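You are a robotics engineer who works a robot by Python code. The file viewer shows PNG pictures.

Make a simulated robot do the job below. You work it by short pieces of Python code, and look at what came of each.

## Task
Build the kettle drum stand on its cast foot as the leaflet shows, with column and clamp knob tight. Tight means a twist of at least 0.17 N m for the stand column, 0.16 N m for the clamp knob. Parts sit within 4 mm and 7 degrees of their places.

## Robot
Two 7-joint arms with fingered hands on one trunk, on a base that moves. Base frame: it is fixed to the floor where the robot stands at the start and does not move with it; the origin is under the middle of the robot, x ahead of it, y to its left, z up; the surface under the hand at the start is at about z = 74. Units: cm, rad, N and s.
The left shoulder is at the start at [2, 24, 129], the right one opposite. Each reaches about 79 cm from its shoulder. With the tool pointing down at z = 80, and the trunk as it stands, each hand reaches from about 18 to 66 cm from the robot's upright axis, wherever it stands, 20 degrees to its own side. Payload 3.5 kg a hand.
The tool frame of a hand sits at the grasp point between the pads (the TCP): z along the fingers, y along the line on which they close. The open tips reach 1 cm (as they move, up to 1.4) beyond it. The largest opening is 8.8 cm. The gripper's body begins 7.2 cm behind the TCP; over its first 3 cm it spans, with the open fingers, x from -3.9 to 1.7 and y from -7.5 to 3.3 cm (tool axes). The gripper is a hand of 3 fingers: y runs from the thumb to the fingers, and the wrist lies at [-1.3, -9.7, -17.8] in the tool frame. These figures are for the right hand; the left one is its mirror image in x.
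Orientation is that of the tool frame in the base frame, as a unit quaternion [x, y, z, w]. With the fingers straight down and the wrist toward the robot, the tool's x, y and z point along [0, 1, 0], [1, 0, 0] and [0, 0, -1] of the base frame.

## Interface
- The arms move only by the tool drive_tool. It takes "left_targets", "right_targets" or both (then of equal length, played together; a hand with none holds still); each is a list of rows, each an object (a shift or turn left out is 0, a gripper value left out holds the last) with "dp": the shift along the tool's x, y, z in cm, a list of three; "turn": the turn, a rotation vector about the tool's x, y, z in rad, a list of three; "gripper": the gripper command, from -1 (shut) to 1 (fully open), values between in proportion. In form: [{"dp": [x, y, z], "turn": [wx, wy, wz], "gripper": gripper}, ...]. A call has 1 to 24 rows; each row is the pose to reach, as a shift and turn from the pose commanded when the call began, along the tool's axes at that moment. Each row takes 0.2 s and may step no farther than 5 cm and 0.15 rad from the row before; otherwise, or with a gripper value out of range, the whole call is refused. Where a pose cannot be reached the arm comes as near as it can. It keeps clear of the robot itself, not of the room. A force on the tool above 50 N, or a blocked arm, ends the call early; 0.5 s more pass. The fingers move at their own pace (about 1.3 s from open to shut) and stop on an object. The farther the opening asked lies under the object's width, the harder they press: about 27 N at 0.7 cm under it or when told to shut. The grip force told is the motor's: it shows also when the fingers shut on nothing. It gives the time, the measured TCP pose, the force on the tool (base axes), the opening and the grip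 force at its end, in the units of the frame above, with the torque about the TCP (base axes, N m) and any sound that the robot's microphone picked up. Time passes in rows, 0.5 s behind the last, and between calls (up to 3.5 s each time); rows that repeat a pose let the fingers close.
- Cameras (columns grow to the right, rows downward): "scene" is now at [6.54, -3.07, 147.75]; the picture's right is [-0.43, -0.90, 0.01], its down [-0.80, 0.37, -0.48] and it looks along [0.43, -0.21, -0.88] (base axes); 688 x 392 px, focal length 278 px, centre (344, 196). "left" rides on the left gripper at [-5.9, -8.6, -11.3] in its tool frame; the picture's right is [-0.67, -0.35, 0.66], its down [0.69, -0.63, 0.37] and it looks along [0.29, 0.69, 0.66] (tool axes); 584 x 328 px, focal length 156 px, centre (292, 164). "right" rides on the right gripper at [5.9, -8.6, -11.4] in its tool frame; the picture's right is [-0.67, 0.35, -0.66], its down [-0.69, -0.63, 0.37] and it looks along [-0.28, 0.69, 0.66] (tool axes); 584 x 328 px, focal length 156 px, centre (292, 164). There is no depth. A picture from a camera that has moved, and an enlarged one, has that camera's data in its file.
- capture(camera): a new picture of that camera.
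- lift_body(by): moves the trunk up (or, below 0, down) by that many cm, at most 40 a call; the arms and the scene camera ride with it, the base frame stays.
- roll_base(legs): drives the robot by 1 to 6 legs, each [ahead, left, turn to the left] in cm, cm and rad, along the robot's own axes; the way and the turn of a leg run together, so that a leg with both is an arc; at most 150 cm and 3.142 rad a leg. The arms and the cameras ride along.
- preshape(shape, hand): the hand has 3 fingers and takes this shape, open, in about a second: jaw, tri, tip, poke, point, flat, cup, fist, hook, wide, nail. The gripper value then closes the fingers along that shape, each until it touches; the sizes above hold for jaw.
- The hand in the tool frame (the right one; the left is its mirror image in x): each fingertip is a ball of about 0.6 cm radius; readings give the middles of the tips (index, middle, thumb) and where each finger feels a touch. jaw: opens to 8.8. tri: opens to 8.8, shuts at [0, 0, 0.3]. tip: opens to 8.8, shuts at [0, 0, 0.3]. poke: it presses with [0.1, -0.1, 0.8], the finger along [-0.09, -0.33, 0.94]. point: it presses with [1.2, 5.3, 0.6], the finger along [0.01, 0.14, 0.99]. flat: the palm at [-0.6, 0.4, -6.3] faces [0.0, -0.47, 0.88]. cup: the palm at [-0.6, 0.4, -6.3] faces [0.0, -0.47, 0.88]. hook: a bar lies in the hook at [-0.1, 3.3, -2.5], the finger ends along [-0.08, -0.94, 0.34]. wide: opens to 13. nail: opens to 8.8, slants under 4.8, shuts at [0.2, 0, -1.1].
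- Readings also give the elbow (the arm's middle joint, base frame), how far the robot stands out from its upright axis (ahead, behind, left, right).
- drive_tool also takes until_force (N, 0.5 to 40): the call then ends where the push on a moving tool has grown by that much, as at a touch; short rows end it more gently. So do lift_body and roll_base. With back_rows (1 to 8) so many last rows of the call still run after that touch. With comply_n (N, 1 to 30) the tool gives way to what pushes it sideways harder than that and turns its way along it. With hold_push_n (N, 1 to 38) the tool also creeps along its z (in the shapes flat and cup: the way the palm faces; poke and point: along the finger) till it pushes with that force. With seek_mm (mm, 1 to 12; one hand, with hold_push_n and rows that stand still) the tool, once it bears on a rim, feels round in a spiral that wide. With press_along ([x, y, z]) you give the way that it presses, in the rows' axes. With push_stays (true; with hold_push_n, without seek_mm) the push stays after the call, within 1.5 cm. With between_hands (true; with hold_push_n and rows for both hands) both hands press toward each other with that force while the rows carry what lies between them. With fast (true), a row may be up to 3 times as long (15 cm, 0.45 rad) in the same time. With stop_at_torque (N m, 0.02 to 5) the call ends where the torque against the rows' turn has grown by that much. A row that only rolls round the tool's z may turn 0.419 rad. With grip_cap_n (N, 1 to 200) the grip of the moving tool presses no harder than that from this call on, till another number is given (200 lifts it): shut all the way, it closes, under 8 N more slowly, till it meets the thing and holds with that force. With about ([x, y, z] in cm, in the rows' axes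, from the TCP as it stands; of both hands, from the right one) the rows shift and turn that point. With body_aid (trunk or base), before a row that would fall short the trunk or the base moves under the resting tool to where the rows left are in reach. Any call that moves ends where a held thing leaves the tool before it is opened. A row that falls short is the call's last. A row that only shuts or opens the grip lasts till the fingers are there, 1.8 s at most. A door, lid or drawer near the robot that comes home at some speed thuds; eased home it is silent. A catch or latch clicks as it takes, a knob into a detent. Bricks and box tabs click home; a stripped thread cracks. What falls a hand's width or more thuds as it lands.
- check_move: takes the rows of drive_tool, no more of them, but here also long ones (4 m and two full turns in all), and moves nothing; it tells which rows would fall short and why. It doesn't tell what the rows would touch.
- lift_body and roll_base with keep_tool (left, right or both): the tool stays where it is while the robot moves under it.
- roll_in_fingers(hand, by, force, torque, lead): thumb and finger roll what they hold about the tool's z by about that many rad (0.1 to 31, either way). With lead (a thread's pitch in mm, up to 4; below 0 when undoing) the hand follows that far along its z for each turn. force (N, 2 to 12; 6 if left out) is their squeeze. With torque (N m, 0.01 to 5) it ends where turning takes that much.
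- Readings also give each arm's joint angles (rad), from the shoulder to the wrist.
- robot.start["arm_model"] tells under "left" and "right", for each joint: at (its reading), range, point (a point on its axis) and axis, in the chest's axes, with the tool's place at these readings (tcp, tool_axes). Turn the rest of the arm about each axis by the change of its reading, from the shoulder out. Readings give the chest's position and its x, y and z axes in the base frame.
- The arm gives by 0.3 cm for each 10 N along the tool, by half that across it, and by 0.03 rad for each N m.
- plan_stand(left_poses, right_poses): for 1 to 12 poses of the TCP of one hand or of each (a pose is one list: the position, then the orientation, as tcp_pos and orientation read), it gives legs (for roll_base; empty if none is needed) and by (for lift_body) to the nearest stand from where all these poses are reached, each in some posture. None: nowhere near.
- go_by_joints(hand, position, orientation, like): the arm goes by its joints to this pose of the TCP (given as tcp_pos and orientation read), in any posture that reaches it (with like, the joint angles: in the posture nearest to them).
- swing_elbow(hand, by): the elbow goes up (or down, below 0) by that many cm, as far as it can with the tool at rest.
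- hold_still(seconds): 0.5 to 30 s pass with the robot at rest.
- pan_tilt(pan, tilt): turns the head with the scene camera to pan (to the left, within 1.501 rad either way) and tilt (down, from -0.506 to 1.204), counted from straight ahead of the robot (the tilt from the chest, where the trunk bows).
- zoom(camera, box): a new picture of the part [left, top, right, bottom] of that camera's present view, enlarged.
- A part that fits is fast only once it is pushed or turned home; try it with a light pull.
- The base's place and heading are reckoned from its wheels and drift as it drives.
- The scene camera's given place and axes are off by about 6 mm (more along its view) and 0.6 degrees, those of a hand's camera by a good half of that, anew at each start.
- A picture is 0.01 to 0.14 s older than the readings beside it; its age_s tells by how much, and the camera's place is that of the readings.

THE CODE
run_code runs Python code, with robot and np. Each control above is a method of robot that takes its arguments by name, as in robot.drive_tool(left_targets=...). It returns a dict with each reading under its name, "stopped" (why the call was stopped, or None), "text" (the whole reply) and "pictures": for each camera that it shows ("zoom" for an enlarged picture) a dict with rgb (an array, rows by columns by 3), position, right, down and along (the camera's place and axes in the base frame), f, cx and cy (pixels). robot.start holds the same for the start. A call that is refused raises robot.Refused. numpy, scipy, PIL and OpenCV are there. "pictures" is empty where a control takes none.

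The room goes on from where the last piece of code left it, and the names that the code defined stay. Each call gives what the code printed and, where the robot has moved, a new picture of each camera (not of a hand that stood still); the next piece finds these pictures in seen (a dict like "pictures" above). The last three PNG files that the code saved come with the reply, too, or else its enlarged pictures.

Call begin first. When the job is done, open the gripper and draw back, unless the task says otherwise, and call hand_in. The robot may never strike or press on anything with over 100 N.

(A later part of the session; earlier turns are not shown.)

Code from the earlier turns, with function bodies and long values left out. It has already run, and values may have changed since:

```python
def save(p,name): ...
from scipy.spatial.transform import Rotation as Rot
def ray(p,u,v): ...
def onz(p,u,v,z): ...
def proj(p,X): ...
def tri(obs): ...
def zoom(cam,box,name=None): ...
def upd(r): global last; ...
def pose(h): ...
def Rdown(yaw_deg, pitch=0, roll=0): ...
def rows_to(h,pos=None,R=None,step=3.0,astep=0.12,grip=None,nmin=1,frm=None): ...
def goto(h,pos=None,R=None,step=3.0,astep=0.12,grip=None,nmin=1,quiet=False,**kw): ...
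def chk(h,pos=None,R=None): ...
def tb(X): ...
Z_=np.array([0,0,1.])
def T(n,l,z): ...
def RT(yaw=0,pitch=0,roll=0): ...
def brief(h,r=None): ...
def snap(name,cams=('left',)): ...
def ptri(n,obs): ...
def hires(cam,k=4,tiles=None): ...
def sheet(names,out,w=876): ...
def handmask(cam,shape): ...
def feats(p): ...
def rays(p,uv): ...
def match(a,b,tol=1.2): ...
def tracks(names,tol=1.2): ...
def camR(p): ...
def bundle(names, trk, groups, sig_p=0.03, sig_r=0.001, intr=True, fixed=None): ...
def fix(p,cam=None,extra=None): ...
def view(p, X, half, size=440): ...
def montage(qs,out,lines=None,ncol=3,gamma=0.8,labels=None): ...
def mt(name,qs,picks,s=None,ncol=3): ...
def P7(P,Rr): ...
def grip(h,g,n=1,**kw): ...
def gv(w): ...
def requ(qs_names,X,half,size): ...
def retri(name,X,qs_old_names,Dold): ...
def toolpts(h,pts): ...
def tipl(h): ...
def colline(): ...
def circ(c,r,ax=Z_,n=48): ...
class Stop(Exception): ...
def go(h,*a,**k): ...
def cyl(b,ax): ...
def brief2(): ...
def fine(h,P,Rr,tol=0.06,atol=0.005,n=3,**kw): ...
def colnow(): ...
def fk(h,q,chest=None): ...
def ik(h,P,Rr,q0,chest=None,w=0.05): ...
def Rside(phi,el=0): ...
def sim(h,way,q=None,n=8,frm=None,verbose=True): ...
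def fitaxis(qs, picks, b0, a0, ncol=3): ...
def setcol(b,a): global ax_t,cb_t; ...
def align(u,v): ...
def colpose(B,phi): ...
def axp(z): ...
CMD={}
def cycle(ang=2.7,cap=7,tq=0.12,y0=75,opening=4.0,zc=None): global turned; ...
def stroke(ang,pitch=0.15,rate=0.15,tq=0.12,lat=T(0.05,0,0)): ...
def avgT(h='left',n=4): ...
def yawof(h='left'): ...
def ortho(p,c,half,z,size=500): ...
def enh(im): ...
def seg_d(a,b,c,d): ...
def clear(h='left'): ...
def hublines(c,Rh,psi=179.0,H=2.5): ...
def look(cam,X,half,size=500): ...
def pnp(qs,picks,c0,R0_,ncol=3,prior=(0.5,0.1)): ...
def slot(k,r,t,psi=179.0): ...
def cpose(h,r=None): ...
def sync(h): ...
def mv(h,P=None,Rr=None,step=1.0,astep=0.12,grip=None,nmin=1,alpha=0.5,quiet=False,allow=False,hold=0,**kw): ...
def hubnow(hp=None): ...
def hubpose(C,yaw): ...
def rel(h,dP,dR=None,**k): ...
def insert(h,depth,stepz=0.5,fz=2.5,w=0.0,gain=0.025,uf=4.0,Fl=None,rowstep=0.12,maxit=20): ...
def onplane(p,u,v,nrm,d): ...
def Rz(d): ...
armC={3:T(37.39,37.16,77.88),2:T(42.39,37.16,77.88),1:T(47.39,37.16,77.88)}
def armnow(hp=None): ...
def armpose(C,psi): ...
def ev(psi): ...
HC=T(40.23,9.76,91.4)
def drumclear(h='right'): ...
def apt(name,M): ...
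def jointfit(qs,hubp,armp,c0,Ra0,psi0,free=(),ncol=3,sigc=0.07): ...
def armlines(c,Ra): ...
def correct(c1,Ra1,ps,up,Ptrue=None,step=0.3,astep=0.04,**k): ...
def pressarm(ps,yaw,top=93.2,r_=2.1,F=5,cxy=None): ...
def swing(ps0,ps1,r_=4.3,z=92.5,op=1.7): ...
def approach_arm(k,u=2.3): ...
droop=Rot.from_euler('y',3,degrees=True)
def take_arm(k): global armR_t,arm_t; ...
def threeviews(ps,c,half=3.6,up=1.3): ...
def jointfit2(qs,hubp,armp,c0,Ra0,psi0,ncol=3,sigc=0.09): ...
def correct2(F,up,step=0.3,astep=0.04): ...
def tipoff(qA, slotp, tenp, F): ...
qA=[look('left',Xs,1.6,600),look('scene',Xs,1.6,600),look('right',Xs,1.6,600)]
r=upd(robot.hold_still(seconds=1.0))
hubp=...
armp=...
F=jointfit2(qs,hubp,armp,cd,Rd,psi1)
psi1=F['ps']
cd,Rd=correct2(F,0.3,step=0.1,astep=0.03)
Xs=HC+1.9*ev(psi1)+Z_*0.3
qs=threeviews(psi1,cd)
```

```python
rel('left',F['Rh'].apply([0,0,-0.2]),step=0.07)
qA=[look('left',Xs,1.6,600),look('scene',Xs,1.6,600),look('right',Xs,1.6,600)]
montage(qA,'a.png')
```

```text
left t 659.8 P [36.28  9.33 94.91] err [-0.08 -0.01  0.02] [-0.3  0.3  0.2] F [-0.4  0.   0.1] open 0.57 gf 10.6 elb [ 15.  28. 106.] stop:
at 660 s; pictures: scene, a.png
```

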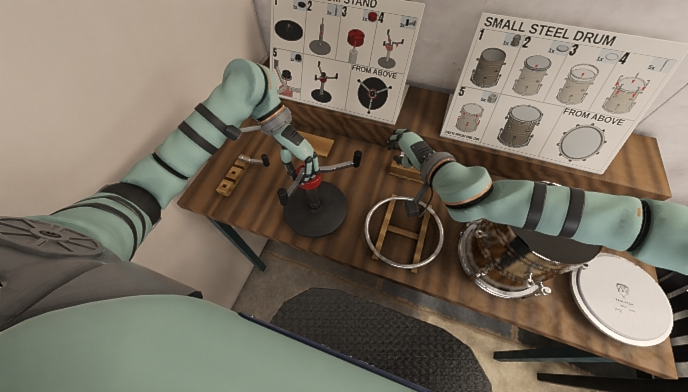

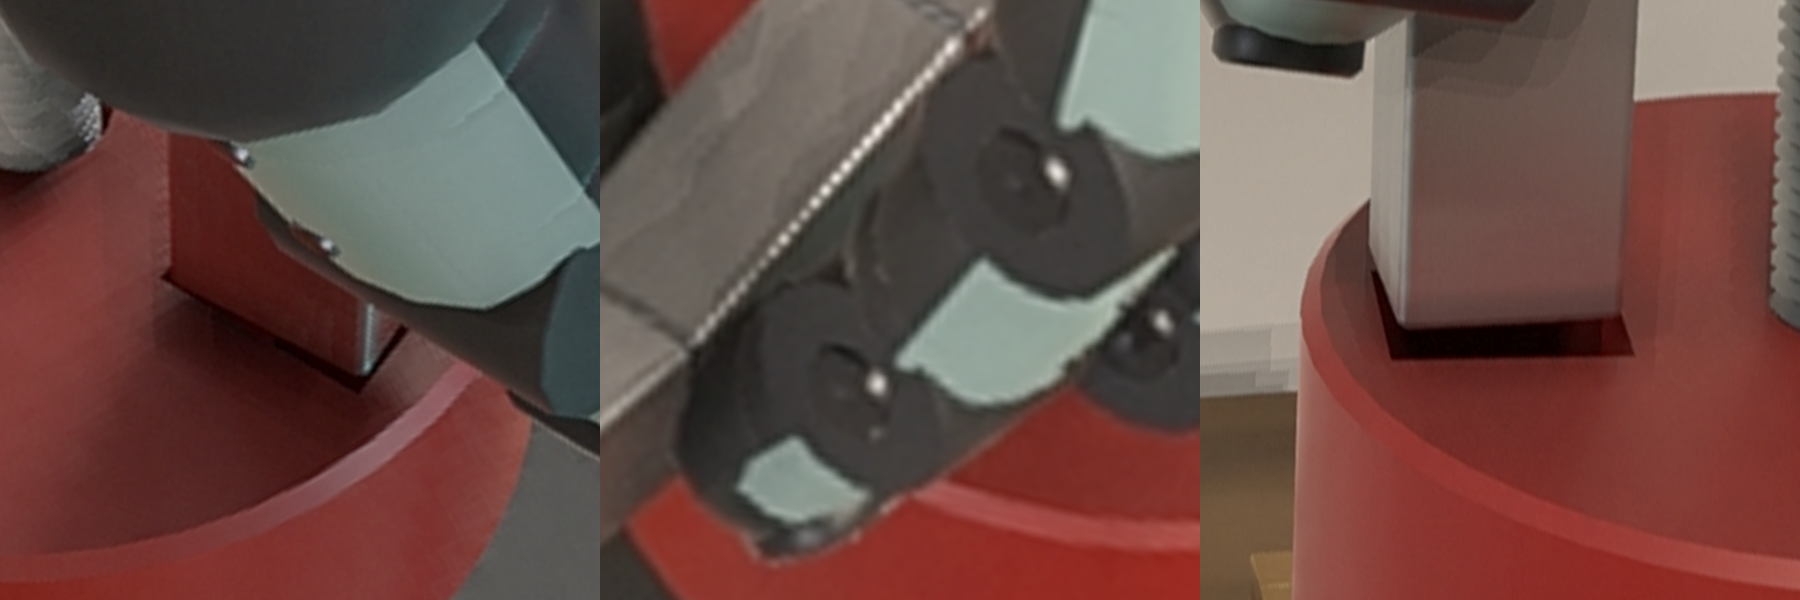

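```python
o=tipoff(qA,[(162,279,0,-1),(360,393,1,-1),(1391,359,1,1),(1634,355,0,1),(1371,272,1,-1)],[(170,276,'bi-'),(364,378,'bo-'),(1403,330,'bo+'),(1620,315,'bi+')],F)
dR=Rot.from_euler('z',-2.5,degrees=True); tipw=F['ch']+1.9*ev(psi1); P=cpose('left')[0]
rel('left',F['Rh'].apply([-o[0],-o[1],0])+dR.apply(P-tipw)-(P-tipw),dR,step=0.06,nmin=2)
qB=[look('left',Xs,1.6,600),look('scene',Xs,1.6,600),look('right',Xs,1.6,600)]
r=rel('left',F['Rh'].apply([0,0,-0.35]),step=0.07,until_force=2.5,allow=True)
qA=[look('left',Xs,1.6,600),look('scene',Xs,1.6,600),look('right',Xs,1.6,600)]
montage(qB+qA,'a.png')
```

```text
tip (out,tan,up) [ 0.016 -0.059  0.138] res [1.5 1.5 1.4 0.4 1.7 2.8 3.5 4.1 3.6]
left t 660.4 P [36.39  9.4  94.86] err [ 0.03  0.03 -0.03] [-0.4  0.4  0.1] F [ 0.1  0.7 -1.1] open 0.57 gf 10.3 elb [ 16.  28. 106.] stop: 
left t 662.0 P [36.33  9.41 94.39] err [-0.01  0.02 -0.15] [-0.3  0.4 -0. ] F [-0.9  0.1 -0.5] open 0.57 gf 9.7 elb [ 16.  27. 106.] stop:
at 662 s; pictures: scene, left, a.png
```

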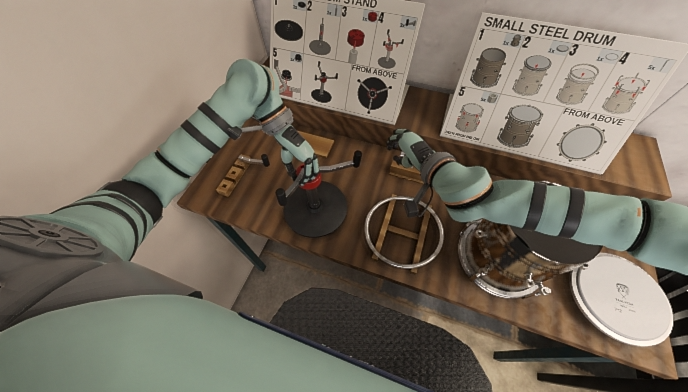

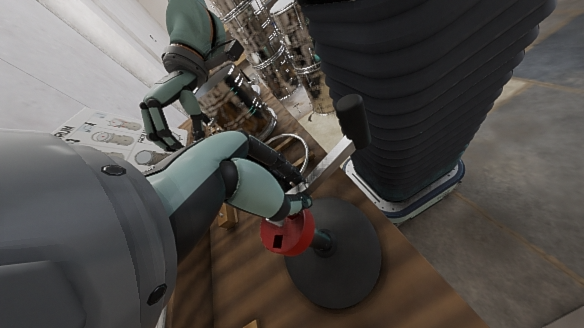

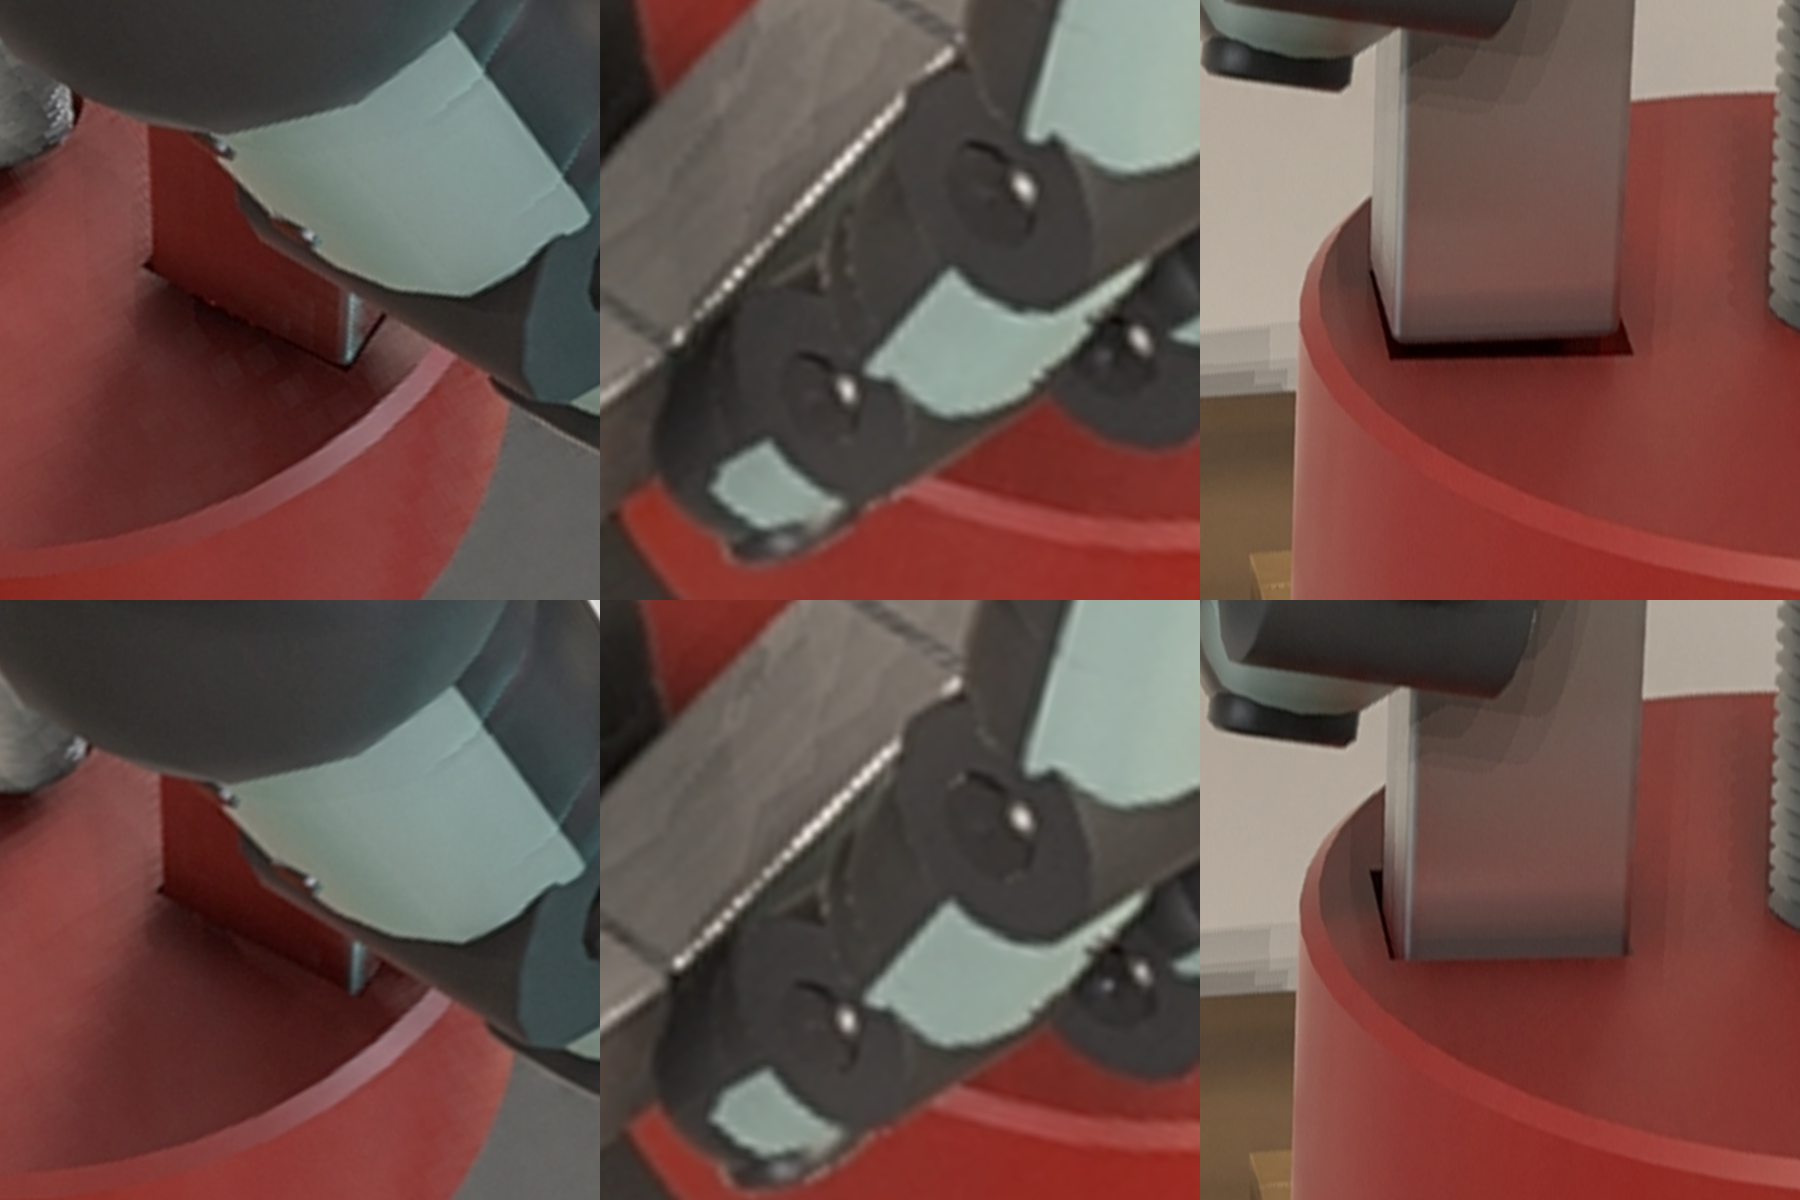

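```python
insert('left',1.85,stepz=0.45,fz=1.2,w=0.4,uf=3.5,rowstep=0.1,maxit=6)
qA=[look('left',Xs,3,600),look('scene',Xs,3,600),look('right',Xs+Z_*.8,3,600)]
montage(qA,'a.png')
```

```text
sunk 0.41 P [36.41  9.44 93.98] F [-0.   0.2 -0. ] T [-0.    0.03 -0.01] open 0.57
  sunk 0.85 P [36.33  9.47 93.53] F [-0.   0.2 -0.8] T [-0.   -0.04 -0.01] open 0.57
  sunk 1.43 P [36.35  9.46 92.96] F [-0.8  0.9 -0.2] T [-0.   -0.02 -0.01] open 0.6
  sunk 1.80 P [36.21  9.41 92.59] F [-0.5  0.6  0.3] T [ 0.02 -0.02  0.01] open 0.59
  sunk 1.90 P [36.24  9.37 92.49] F [-0.5  0.5  1.3] T [ 0.03 -0.03  0.03] open 0.59
at 671 s; pictures: scene, left, a.png
```

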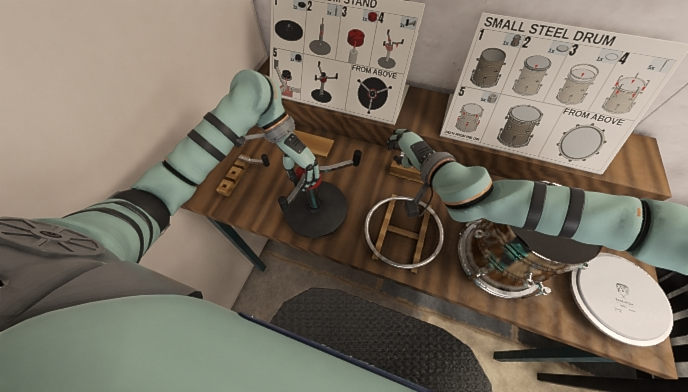

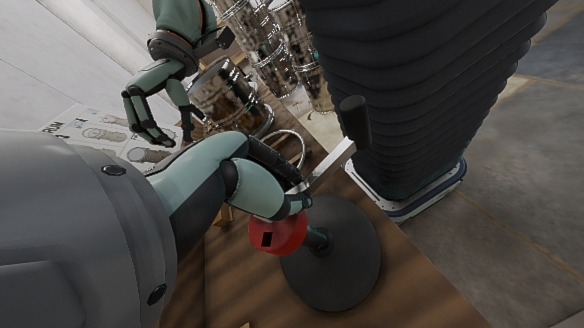

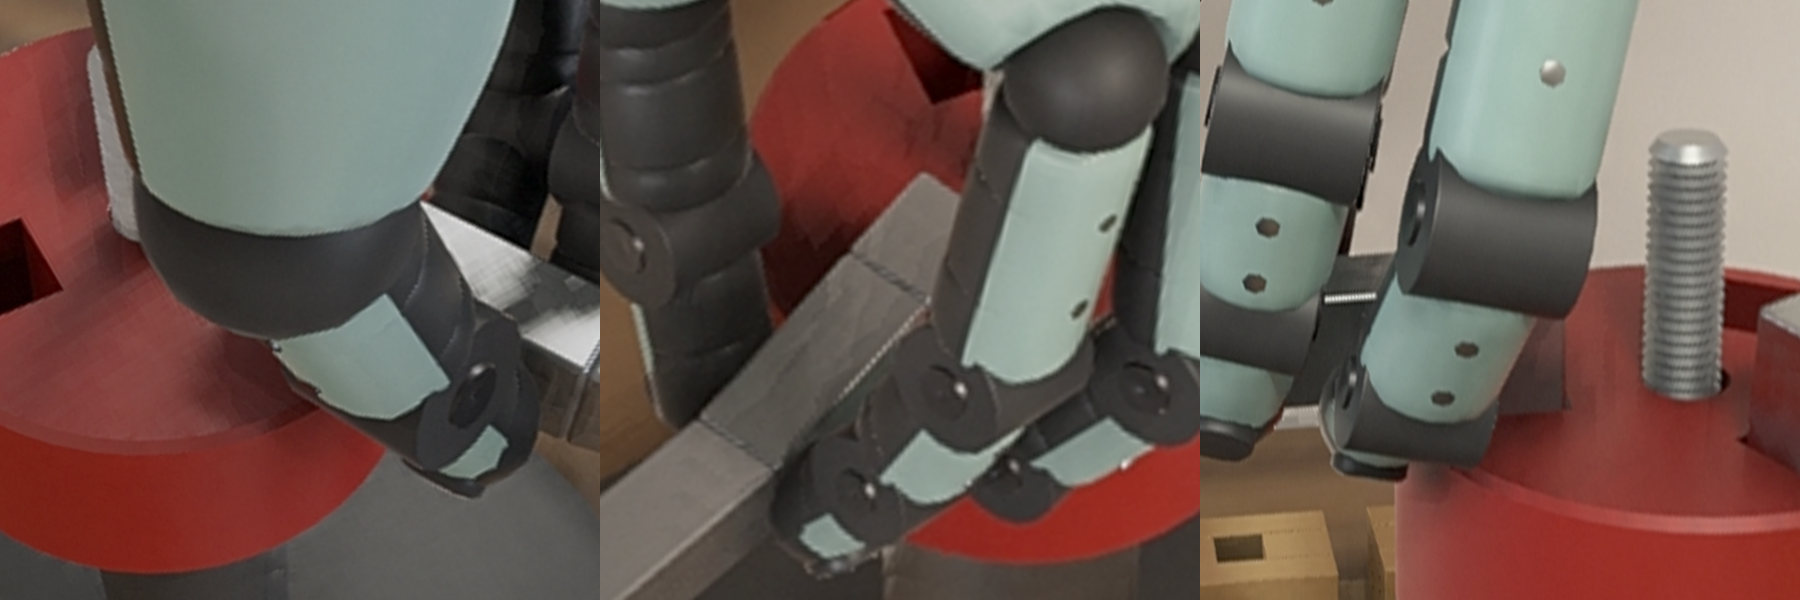

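```python
r=grip('left',gv(2.4)); 
rel('left',Z_*6,step=0.5,until_force=3)
qs=threeviews(psi1,HC+1.9*ev(psi1)+Z_*1.5); montage(qs,'a.png')
```

```text
left t 675.2 P [36.33  9.5  98.44] err [ 0.03  0.06 -0.1 ] [-0.3  0.3 -0.1] F [1.2 0.9 0.6] open 2.38 gf 0.1 elb [ 17.  29. 109.] stop:
at 675 s; pictures: scene, left, a.png
```

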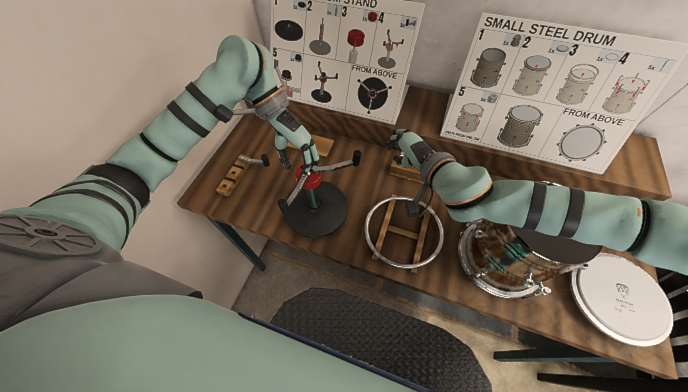

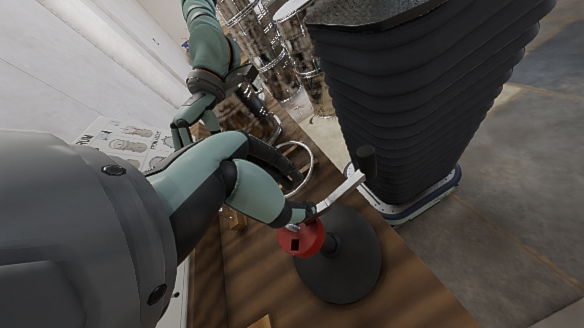

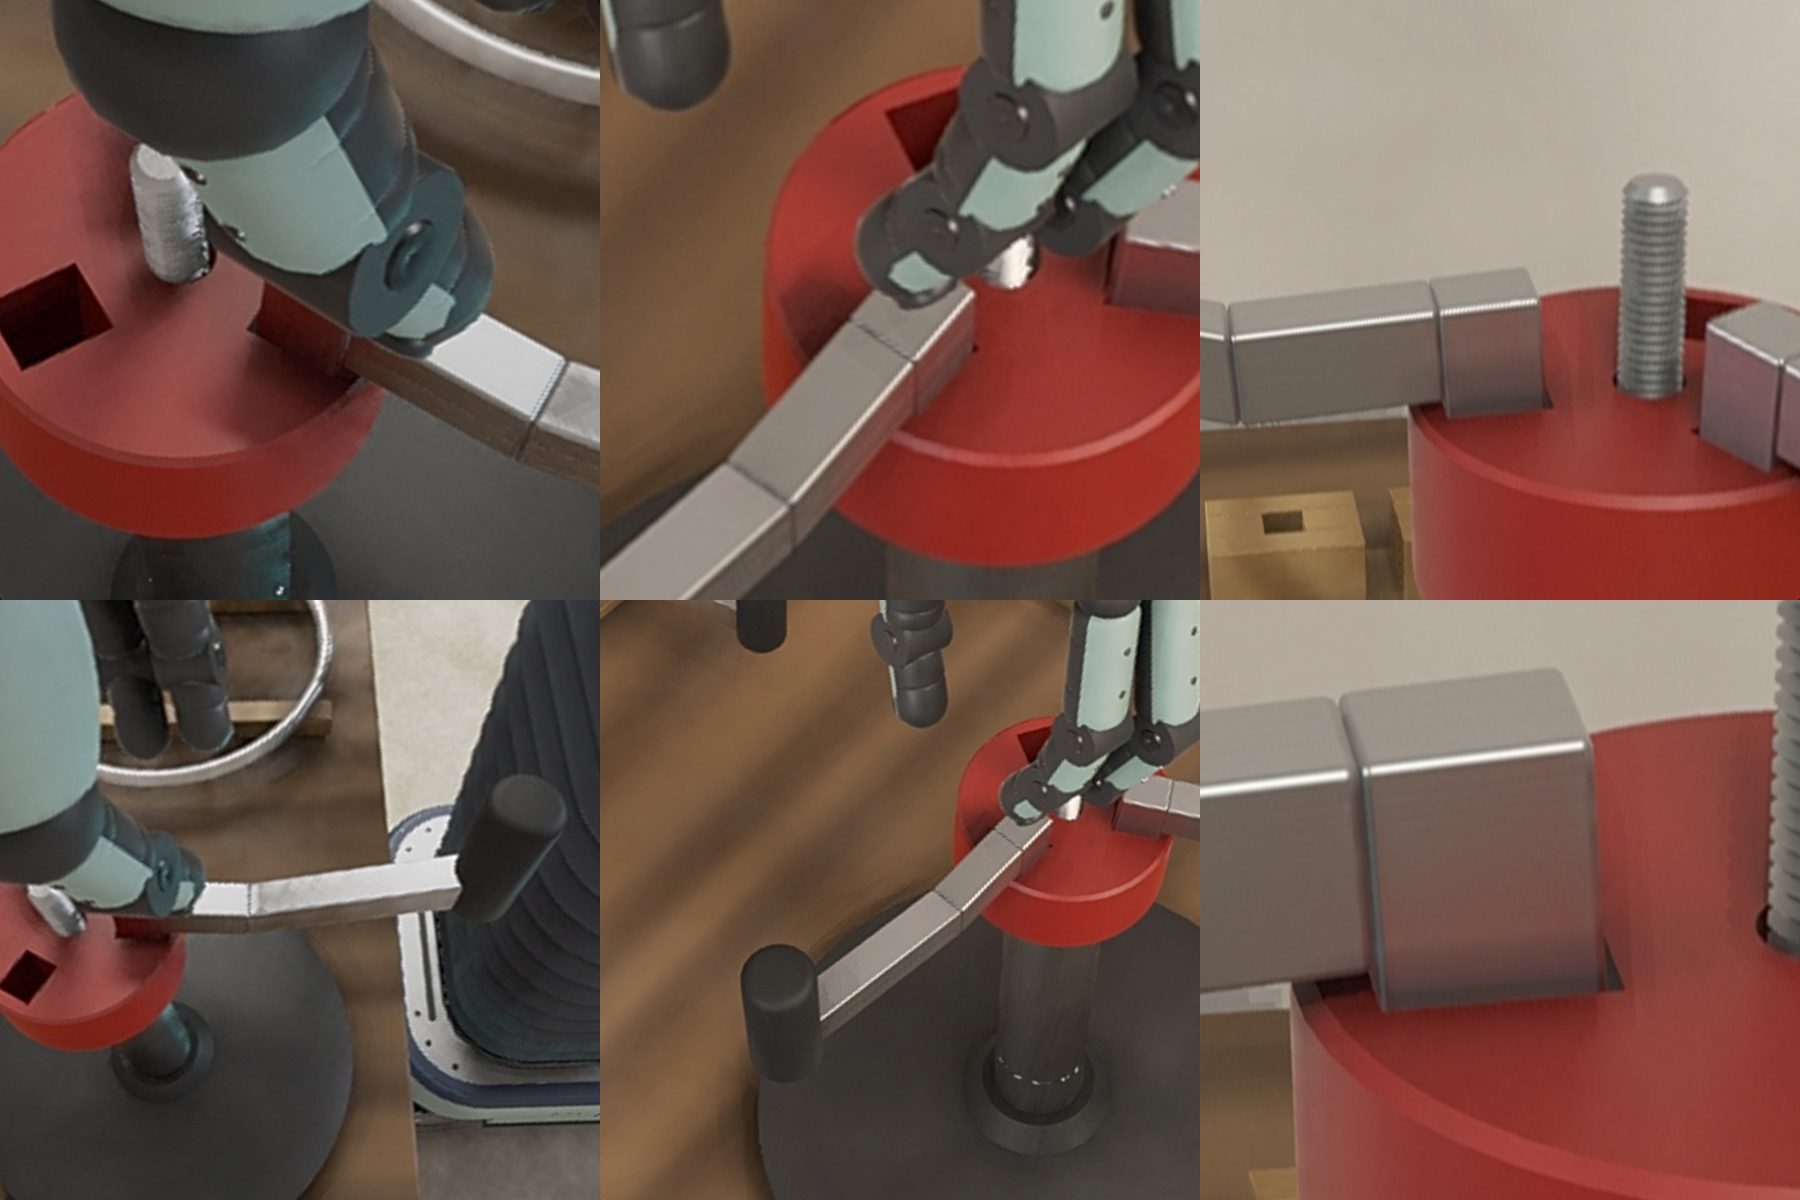

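```python
mv('left',HC+4.3*ev(178)+Z_*7,RT(178+90-360),step=1,astep=0.08)
swing(178,178+125)
qs=[look(k,HC+Z_*1,5,600) for k in ('left','scene','right')]; montage(qs,'b.png',hublines(HC,Rz(0),177)[3:])
Pa=approach_arm(1,u=2.0)
qs=[look('left',Pa,5,700),look('scene',Pa,5,700)]
montage(qs,'a.png',armlines(armC[1],Rz(-90)*droop)+tipl('left')); brief2()
```

```text
left t 676.3 P [35.95  9.93 98.33] err [ 0.02  0.02 -0.07] [-0.6  0.3  0.3] F [-0.6  0.3 -0.3] open 2.38 gf 0.1 elb [ 13.  28. 105.] stop: 
left t 677.3 P [35.91  9.86 95.33] err [-0.03 -0.05 -0.17] [0.  0.2 0.2] F [ 0.6 -0.3 -0.5] open 2.53 gf 0.0 elb [ 11.  27. 103.] stop: 
left t 679.7 P [35.83 10.02 92.49] err [-0.11  0.11 -0.01] [0.  0.1 0.2] F [ 0.1 -0.4  0.3] open 2.53 gf 0.0 elb [ 10.  26. 102.] stop: 
left t 682.5 T-pos [36.253  8.617 92.47 ] yaw -74.6 z [-0.004 -0.001 -1.   ] F [-0.3 -0.  -0.4] T [ 0.02 -0.02 -0.05] open 1.57 gf 0.1 elb [  8.  24. 100.] stop: None
   >> left_touch: [-, -, [-0.03, -0.99, 0.3]]
left t 684.1 T-pos [36.798  7.424 92.56 ] yaw -56.3 z [ 0.004  0.    -1.   ] F [-0.2  0.7 -0.2] T [-0.04  0.01 -0.01] open 1.52 gf 0.1 elb [ 6. 21. 98.] stop: None
left t 685.9 T-pos [37.673  6.403 92.49 ] yaw -38.7 z [-0.    -0.003 -1.   ] F [-0.2  0.1  0. ] T [-0.01 -0.01 -0.02] open 1.52 gf 0.0 elb [ 6. 18. 97.] stop: None
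left t 688.0 T-pos [38.723  5.893 92.58 ] yaw -21.1 z [ 0.    -0.006 -1.   ] F [-0.6  0.3  0.2] T [ 0.01 -0.01 -0.04] open 1.52 gf 0.1 elb [ 5. 15. 97.] stop: None
left t 689.6 T-pos [40.087  5.538 92.54 ] yaw -3.3 z [ 0.001 -0.006 -1.   ] F [-0.1  0.8 -0.9] T [-0.02  0.01 -0.04] open 1.52 gf 0.1 elb [ 6. 15. 97.] stop: None
   >> left_touch: [-, -, [-0.03, -0.86, 0.32]]
left t 691.2 T-pos [41.468  5.662 92.53 ] yaw 14.7 z [-0.    -0.009 -1.   ] F [-0.  -0.2  0.7] T [ 0.02  0.05 -0.01] open 1.52 gf 0.0 elb [ 8. 15. 97.] stop: None
left t 692.8 T-pos [42.494  6.249 92.46 ] yaw 32.9 z [-0.002 -0.006 -1.   ] F [ 0.  -0.3  0.2] T [ 0.04 -0.05  0.03] open 1.52 gf 0.0 elb [11. 14. 97.] stop: None
left t 697.0 P [42.6   6.41 99.47] err [ 0.03  0.25 -0.03] [-0.3  0.2 -0.2] F [-0.7  0.4  0.9] open 2.31 gf 0.0 elb [14. 11. 98.] stop: 
left t 697.9 P [ 42.78   6.33 103.04] err [0.2  0.17 0.04] [-0.4 -0.  -0.2] F [ 0.3 -0.1  0.4] open 2.31 gf 0.0 elb [16.  7. 99.] stop: 
left t 702.8 P [ 47.42  35.32 101.05] err [0.03 0.16 0.05] [ 0.2 -0.1 -0.1] F [-0.4 -0.4  0.3] open 2.74 gf 0.1 elb [ 13.  29. 106.] stop: 
32.9
left t 710.9 P [47.54 35.17 81.63] err [0.15 0.01 0.2 ] [ 0.1 -0.  -0.1] F [-0.1 -0.4 -0.7] open 2.74 gf 0.0 elb [ 12.  24. 102.] stop: 
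26.1
left t 712.5 P [47.28 35.06 78.49] err [-0.11 -0.1  -0.14] [ 0.1  0.1 -0.3] F [ 0.1 -0.9  0.7] open 2.74 gf 0.0 elb [ 12.  24. 101.] stop: 
left t 714.4 P [47.37 34.99 77.5 ] err [-0.02 -0.17  0.07] [0.  0.1 0.2] F [ 0.3  0.6 -0.5] open 2.74 gf 0.0 elb [ 12.  23. 101.] stop: 
   chest [ -1.5 -14.8 126. ] relb [ 30. -49. 116.] jl [0.272, 0.492, 0.332, 1.054, 0.983, -1.031, -0.279]
at 714 s; pictures: scene, left, b.png, a.png
```

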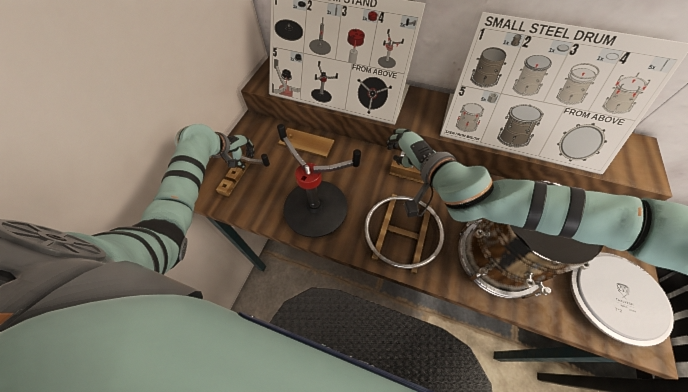

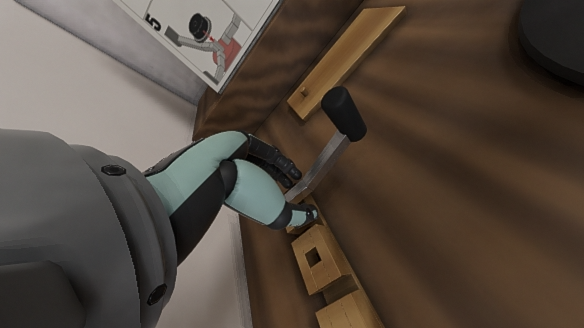

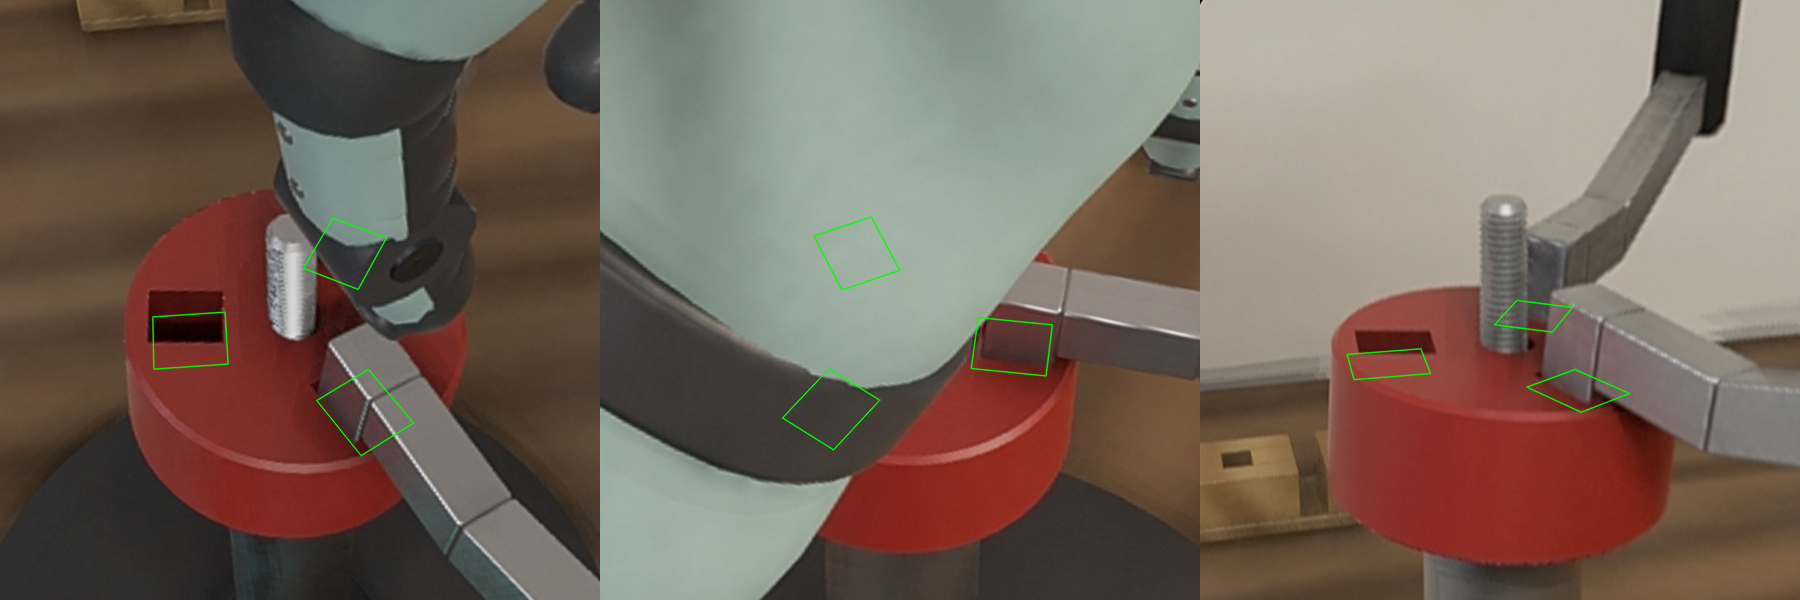

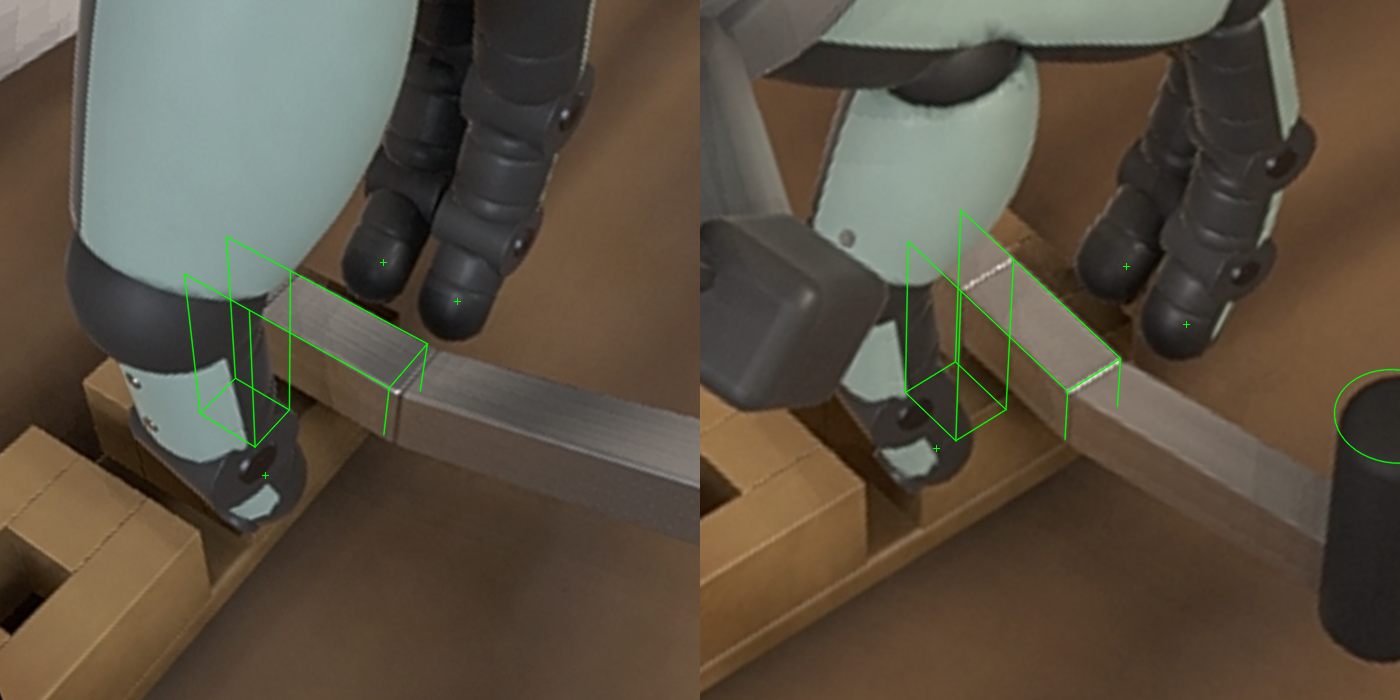

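```python
r=grip('left',gv(1.6)); r=grip('left',-1,grip_cap_n=5); r=grip('left',-1,n=3,grip_cap_n=10); brief('left',r); print(r['left_fingertips'])
Pg,Rg=CMD['left']
arm_t=Rg.inv().apply(armC[1]-Pg); armR_t=Rg.inv()*Rz(-90)*droop
rel('left',T(0,0,2.8),step=0.2,until_force=5)
mv('left',T(41,34,92),step=1.4)
psi1=175
mv('left',T(37,28,101.5),RT(-25),step=1.4,astep=0.1)
mv('left',*armpose(HC+2.1*ev(psi1)+Z_*9.5,psi1),step=1.4,astep=0.1); brief2()
mv('left',*armpose(HC+2.1*ev(psi1)+Z_*5.0,psi1),step=0.7,until_force=3)
c,Ra=armnow(); qs=threeviews(psi1,c,half=4.2,up=1.8); montage(qs,'a.png')
```

```text
left t 717.2 T-pos [47.377 35.07  77.4  ] yaw 0.3 z [-0.003  0.002 -1.   ] F [ 0.1  0.2 -0.4] T [-0.01  0.01  0.01] open 0.56 gf 10.4 elb [ 12.  23. 101.] stop: None
   >> left_touch: [[-0.54, 0.53, 0.33], [0.86, 0.52, 0.4], [0.02, -0.57, 0.19]]
[[-0.55, 0.94, 0.32], [0.9, 0.89, 0.39], [0.01, -0.91, 0.24]]
left t 720.3 P [47.51 35.12 80.18] err [ 0.13  0.04 -0.09] [ 0.  -0.   0.2] F [ 0.6 -0.9 -0.2] open 0.66 gf 9.7 elb [ 12.  24. 101.] stop: 
left t 722.7 P [41.04 34.09 91.96] err [ 0.04  0.09 -0.04] [ 0.  -0.   0.1] F [-0.5 -0.6 -1.1] open 0.61 gf 10.5 elb [  5.  26. 101.] stop: 
left t 724.9 P [ 36.84  27.95 101.33] err [-0.16 -0.05 -0.17] [ 0.  -0.1  0. ] F [ 0.5 -0.1  0.8] open 0.61 gf 9.8 elb [  3.  31. 105.] stop: 
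left t 727.9 P [ 36.12  10.11 100.8 ] err [ 0.07 -0.03  0.2 ] [-0.1  0.3  0.1] F [0.5 0.2 0.1] open 0.53 gf 9.7 elb [ 15.  30. 108.] stop: 
   chest [ -1.5 -14.8 126.1] relb [ 30. -49. 116.] jl [0.37, 0.826, -0.117, 1.93, 2.325, -2.152, -0.201]
left t 730.1 P [35.95 10.08 96.11] err [-0.09 -0.06  0.01] [ 0.  -0.2  0.1] F [-0.4  0.3 -0.9] open 0.53 gf 9.6 elb [ 13.  28. 105.] stop:
at 730 s; pictures: scene, left, a.png
```

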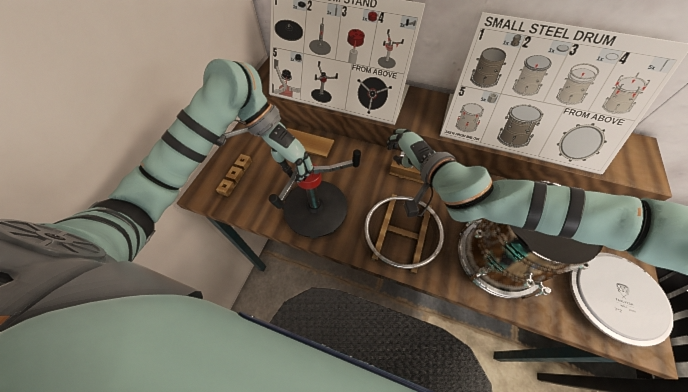

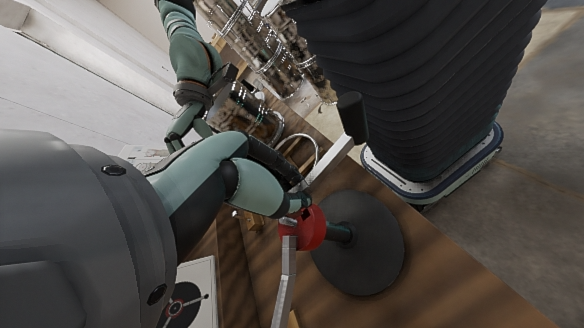

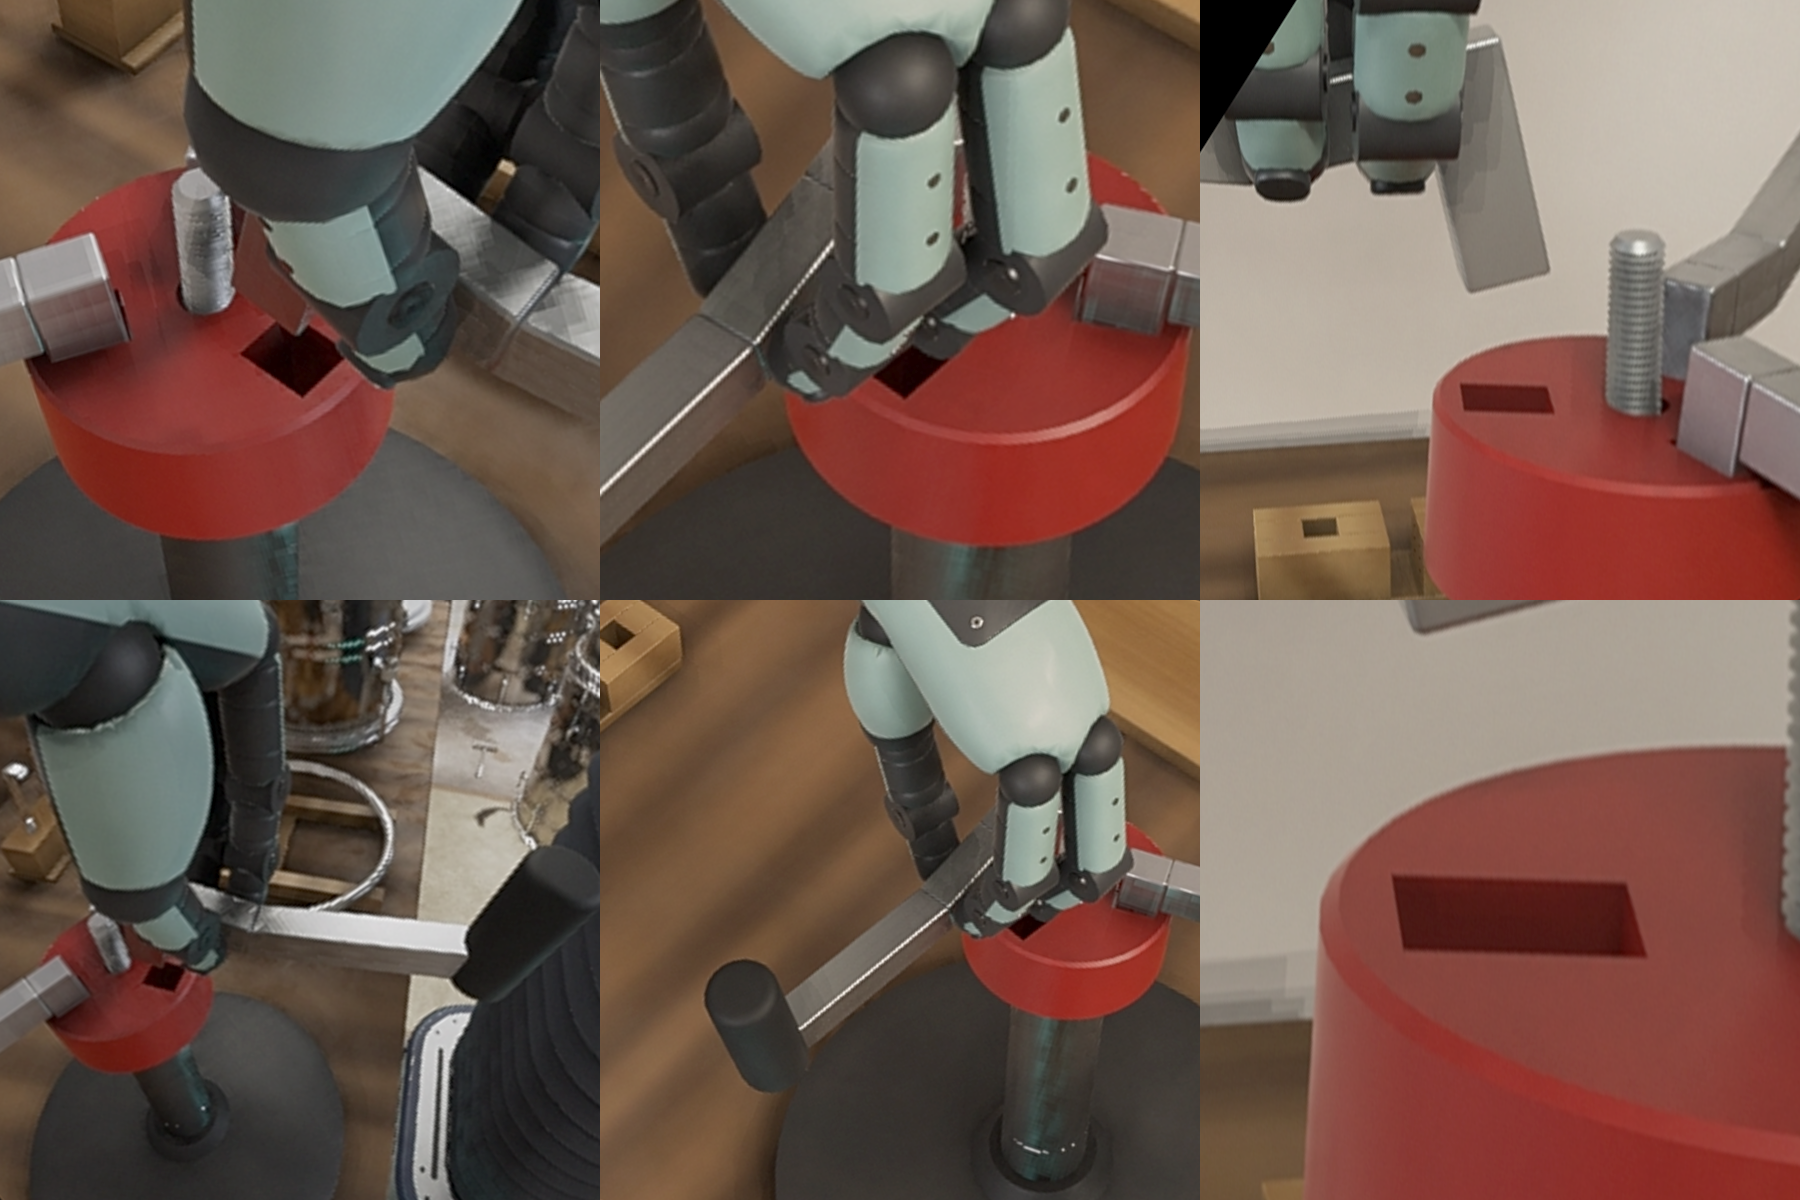

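```python
hubp=[(240,354,0,0,-1),(304,398,0,1,-1),(347,357,0,1,1),
(907,399,0,1,1),(950,358,0,0,1),
(1404,949,0,1,1),(1646,958,0,0,1),(1392,875,0,1,-1),(1628,883,0,0,-1)]
hubp.pop(4); hubp.pop(2)
armp=[(237,285,'bi-'),(300,336,'bo-'),(523,323,'l2-'),(561,271,'l2+'),(492,372,'l2b-'),(562,874,'pad+'),(699,312,'l2-'),(754,345,'l2+'),(801,174,'l1-'),(740,990,'pad+'),(1469,294,'bo+'),(1550,273,'bi+'),(1500,42,'ti+')]
F=jointfit2(qs,hubp,armp,c,Ra,psi1); psi1=F['ps']
montage(F['qs'],'b.png',hublines(F['ch'],F['Rh'],0)[3:4]+armlines(F['c'],F['Ra']))
cd,Rd=correct2(F,0.45)
qs=threeviews(psi1,cd); montage(qs,'a.png')
```

```text
res [1.4 0.3 0.7 1.2 0.2 1.3 1.  3.  1.  1.5 1.9 1.1 1.6 1.  1.  0.4 1.6 1.5 0.3 2.6]
psi 174.6 tip rel slot (out,tan,up) [ 0.157 -0.173  1.804] tilt xyz [ 0.6 16.2  4.8] hub tilt [-0.2  3.9  0. ] hub c [40.31  9.74 91.53]
left t 732.2 P [36.88 10.04 95.38] err [0.02 0.03 0.05] [-0.2 -0.4 -0.2] F [ 0.4  0.4 -0.6] open 0.49 gf 10.3 elb [ 18.  28. 109.] stop:
at 732 s; pictures: scene, left, b.png, a.png
```

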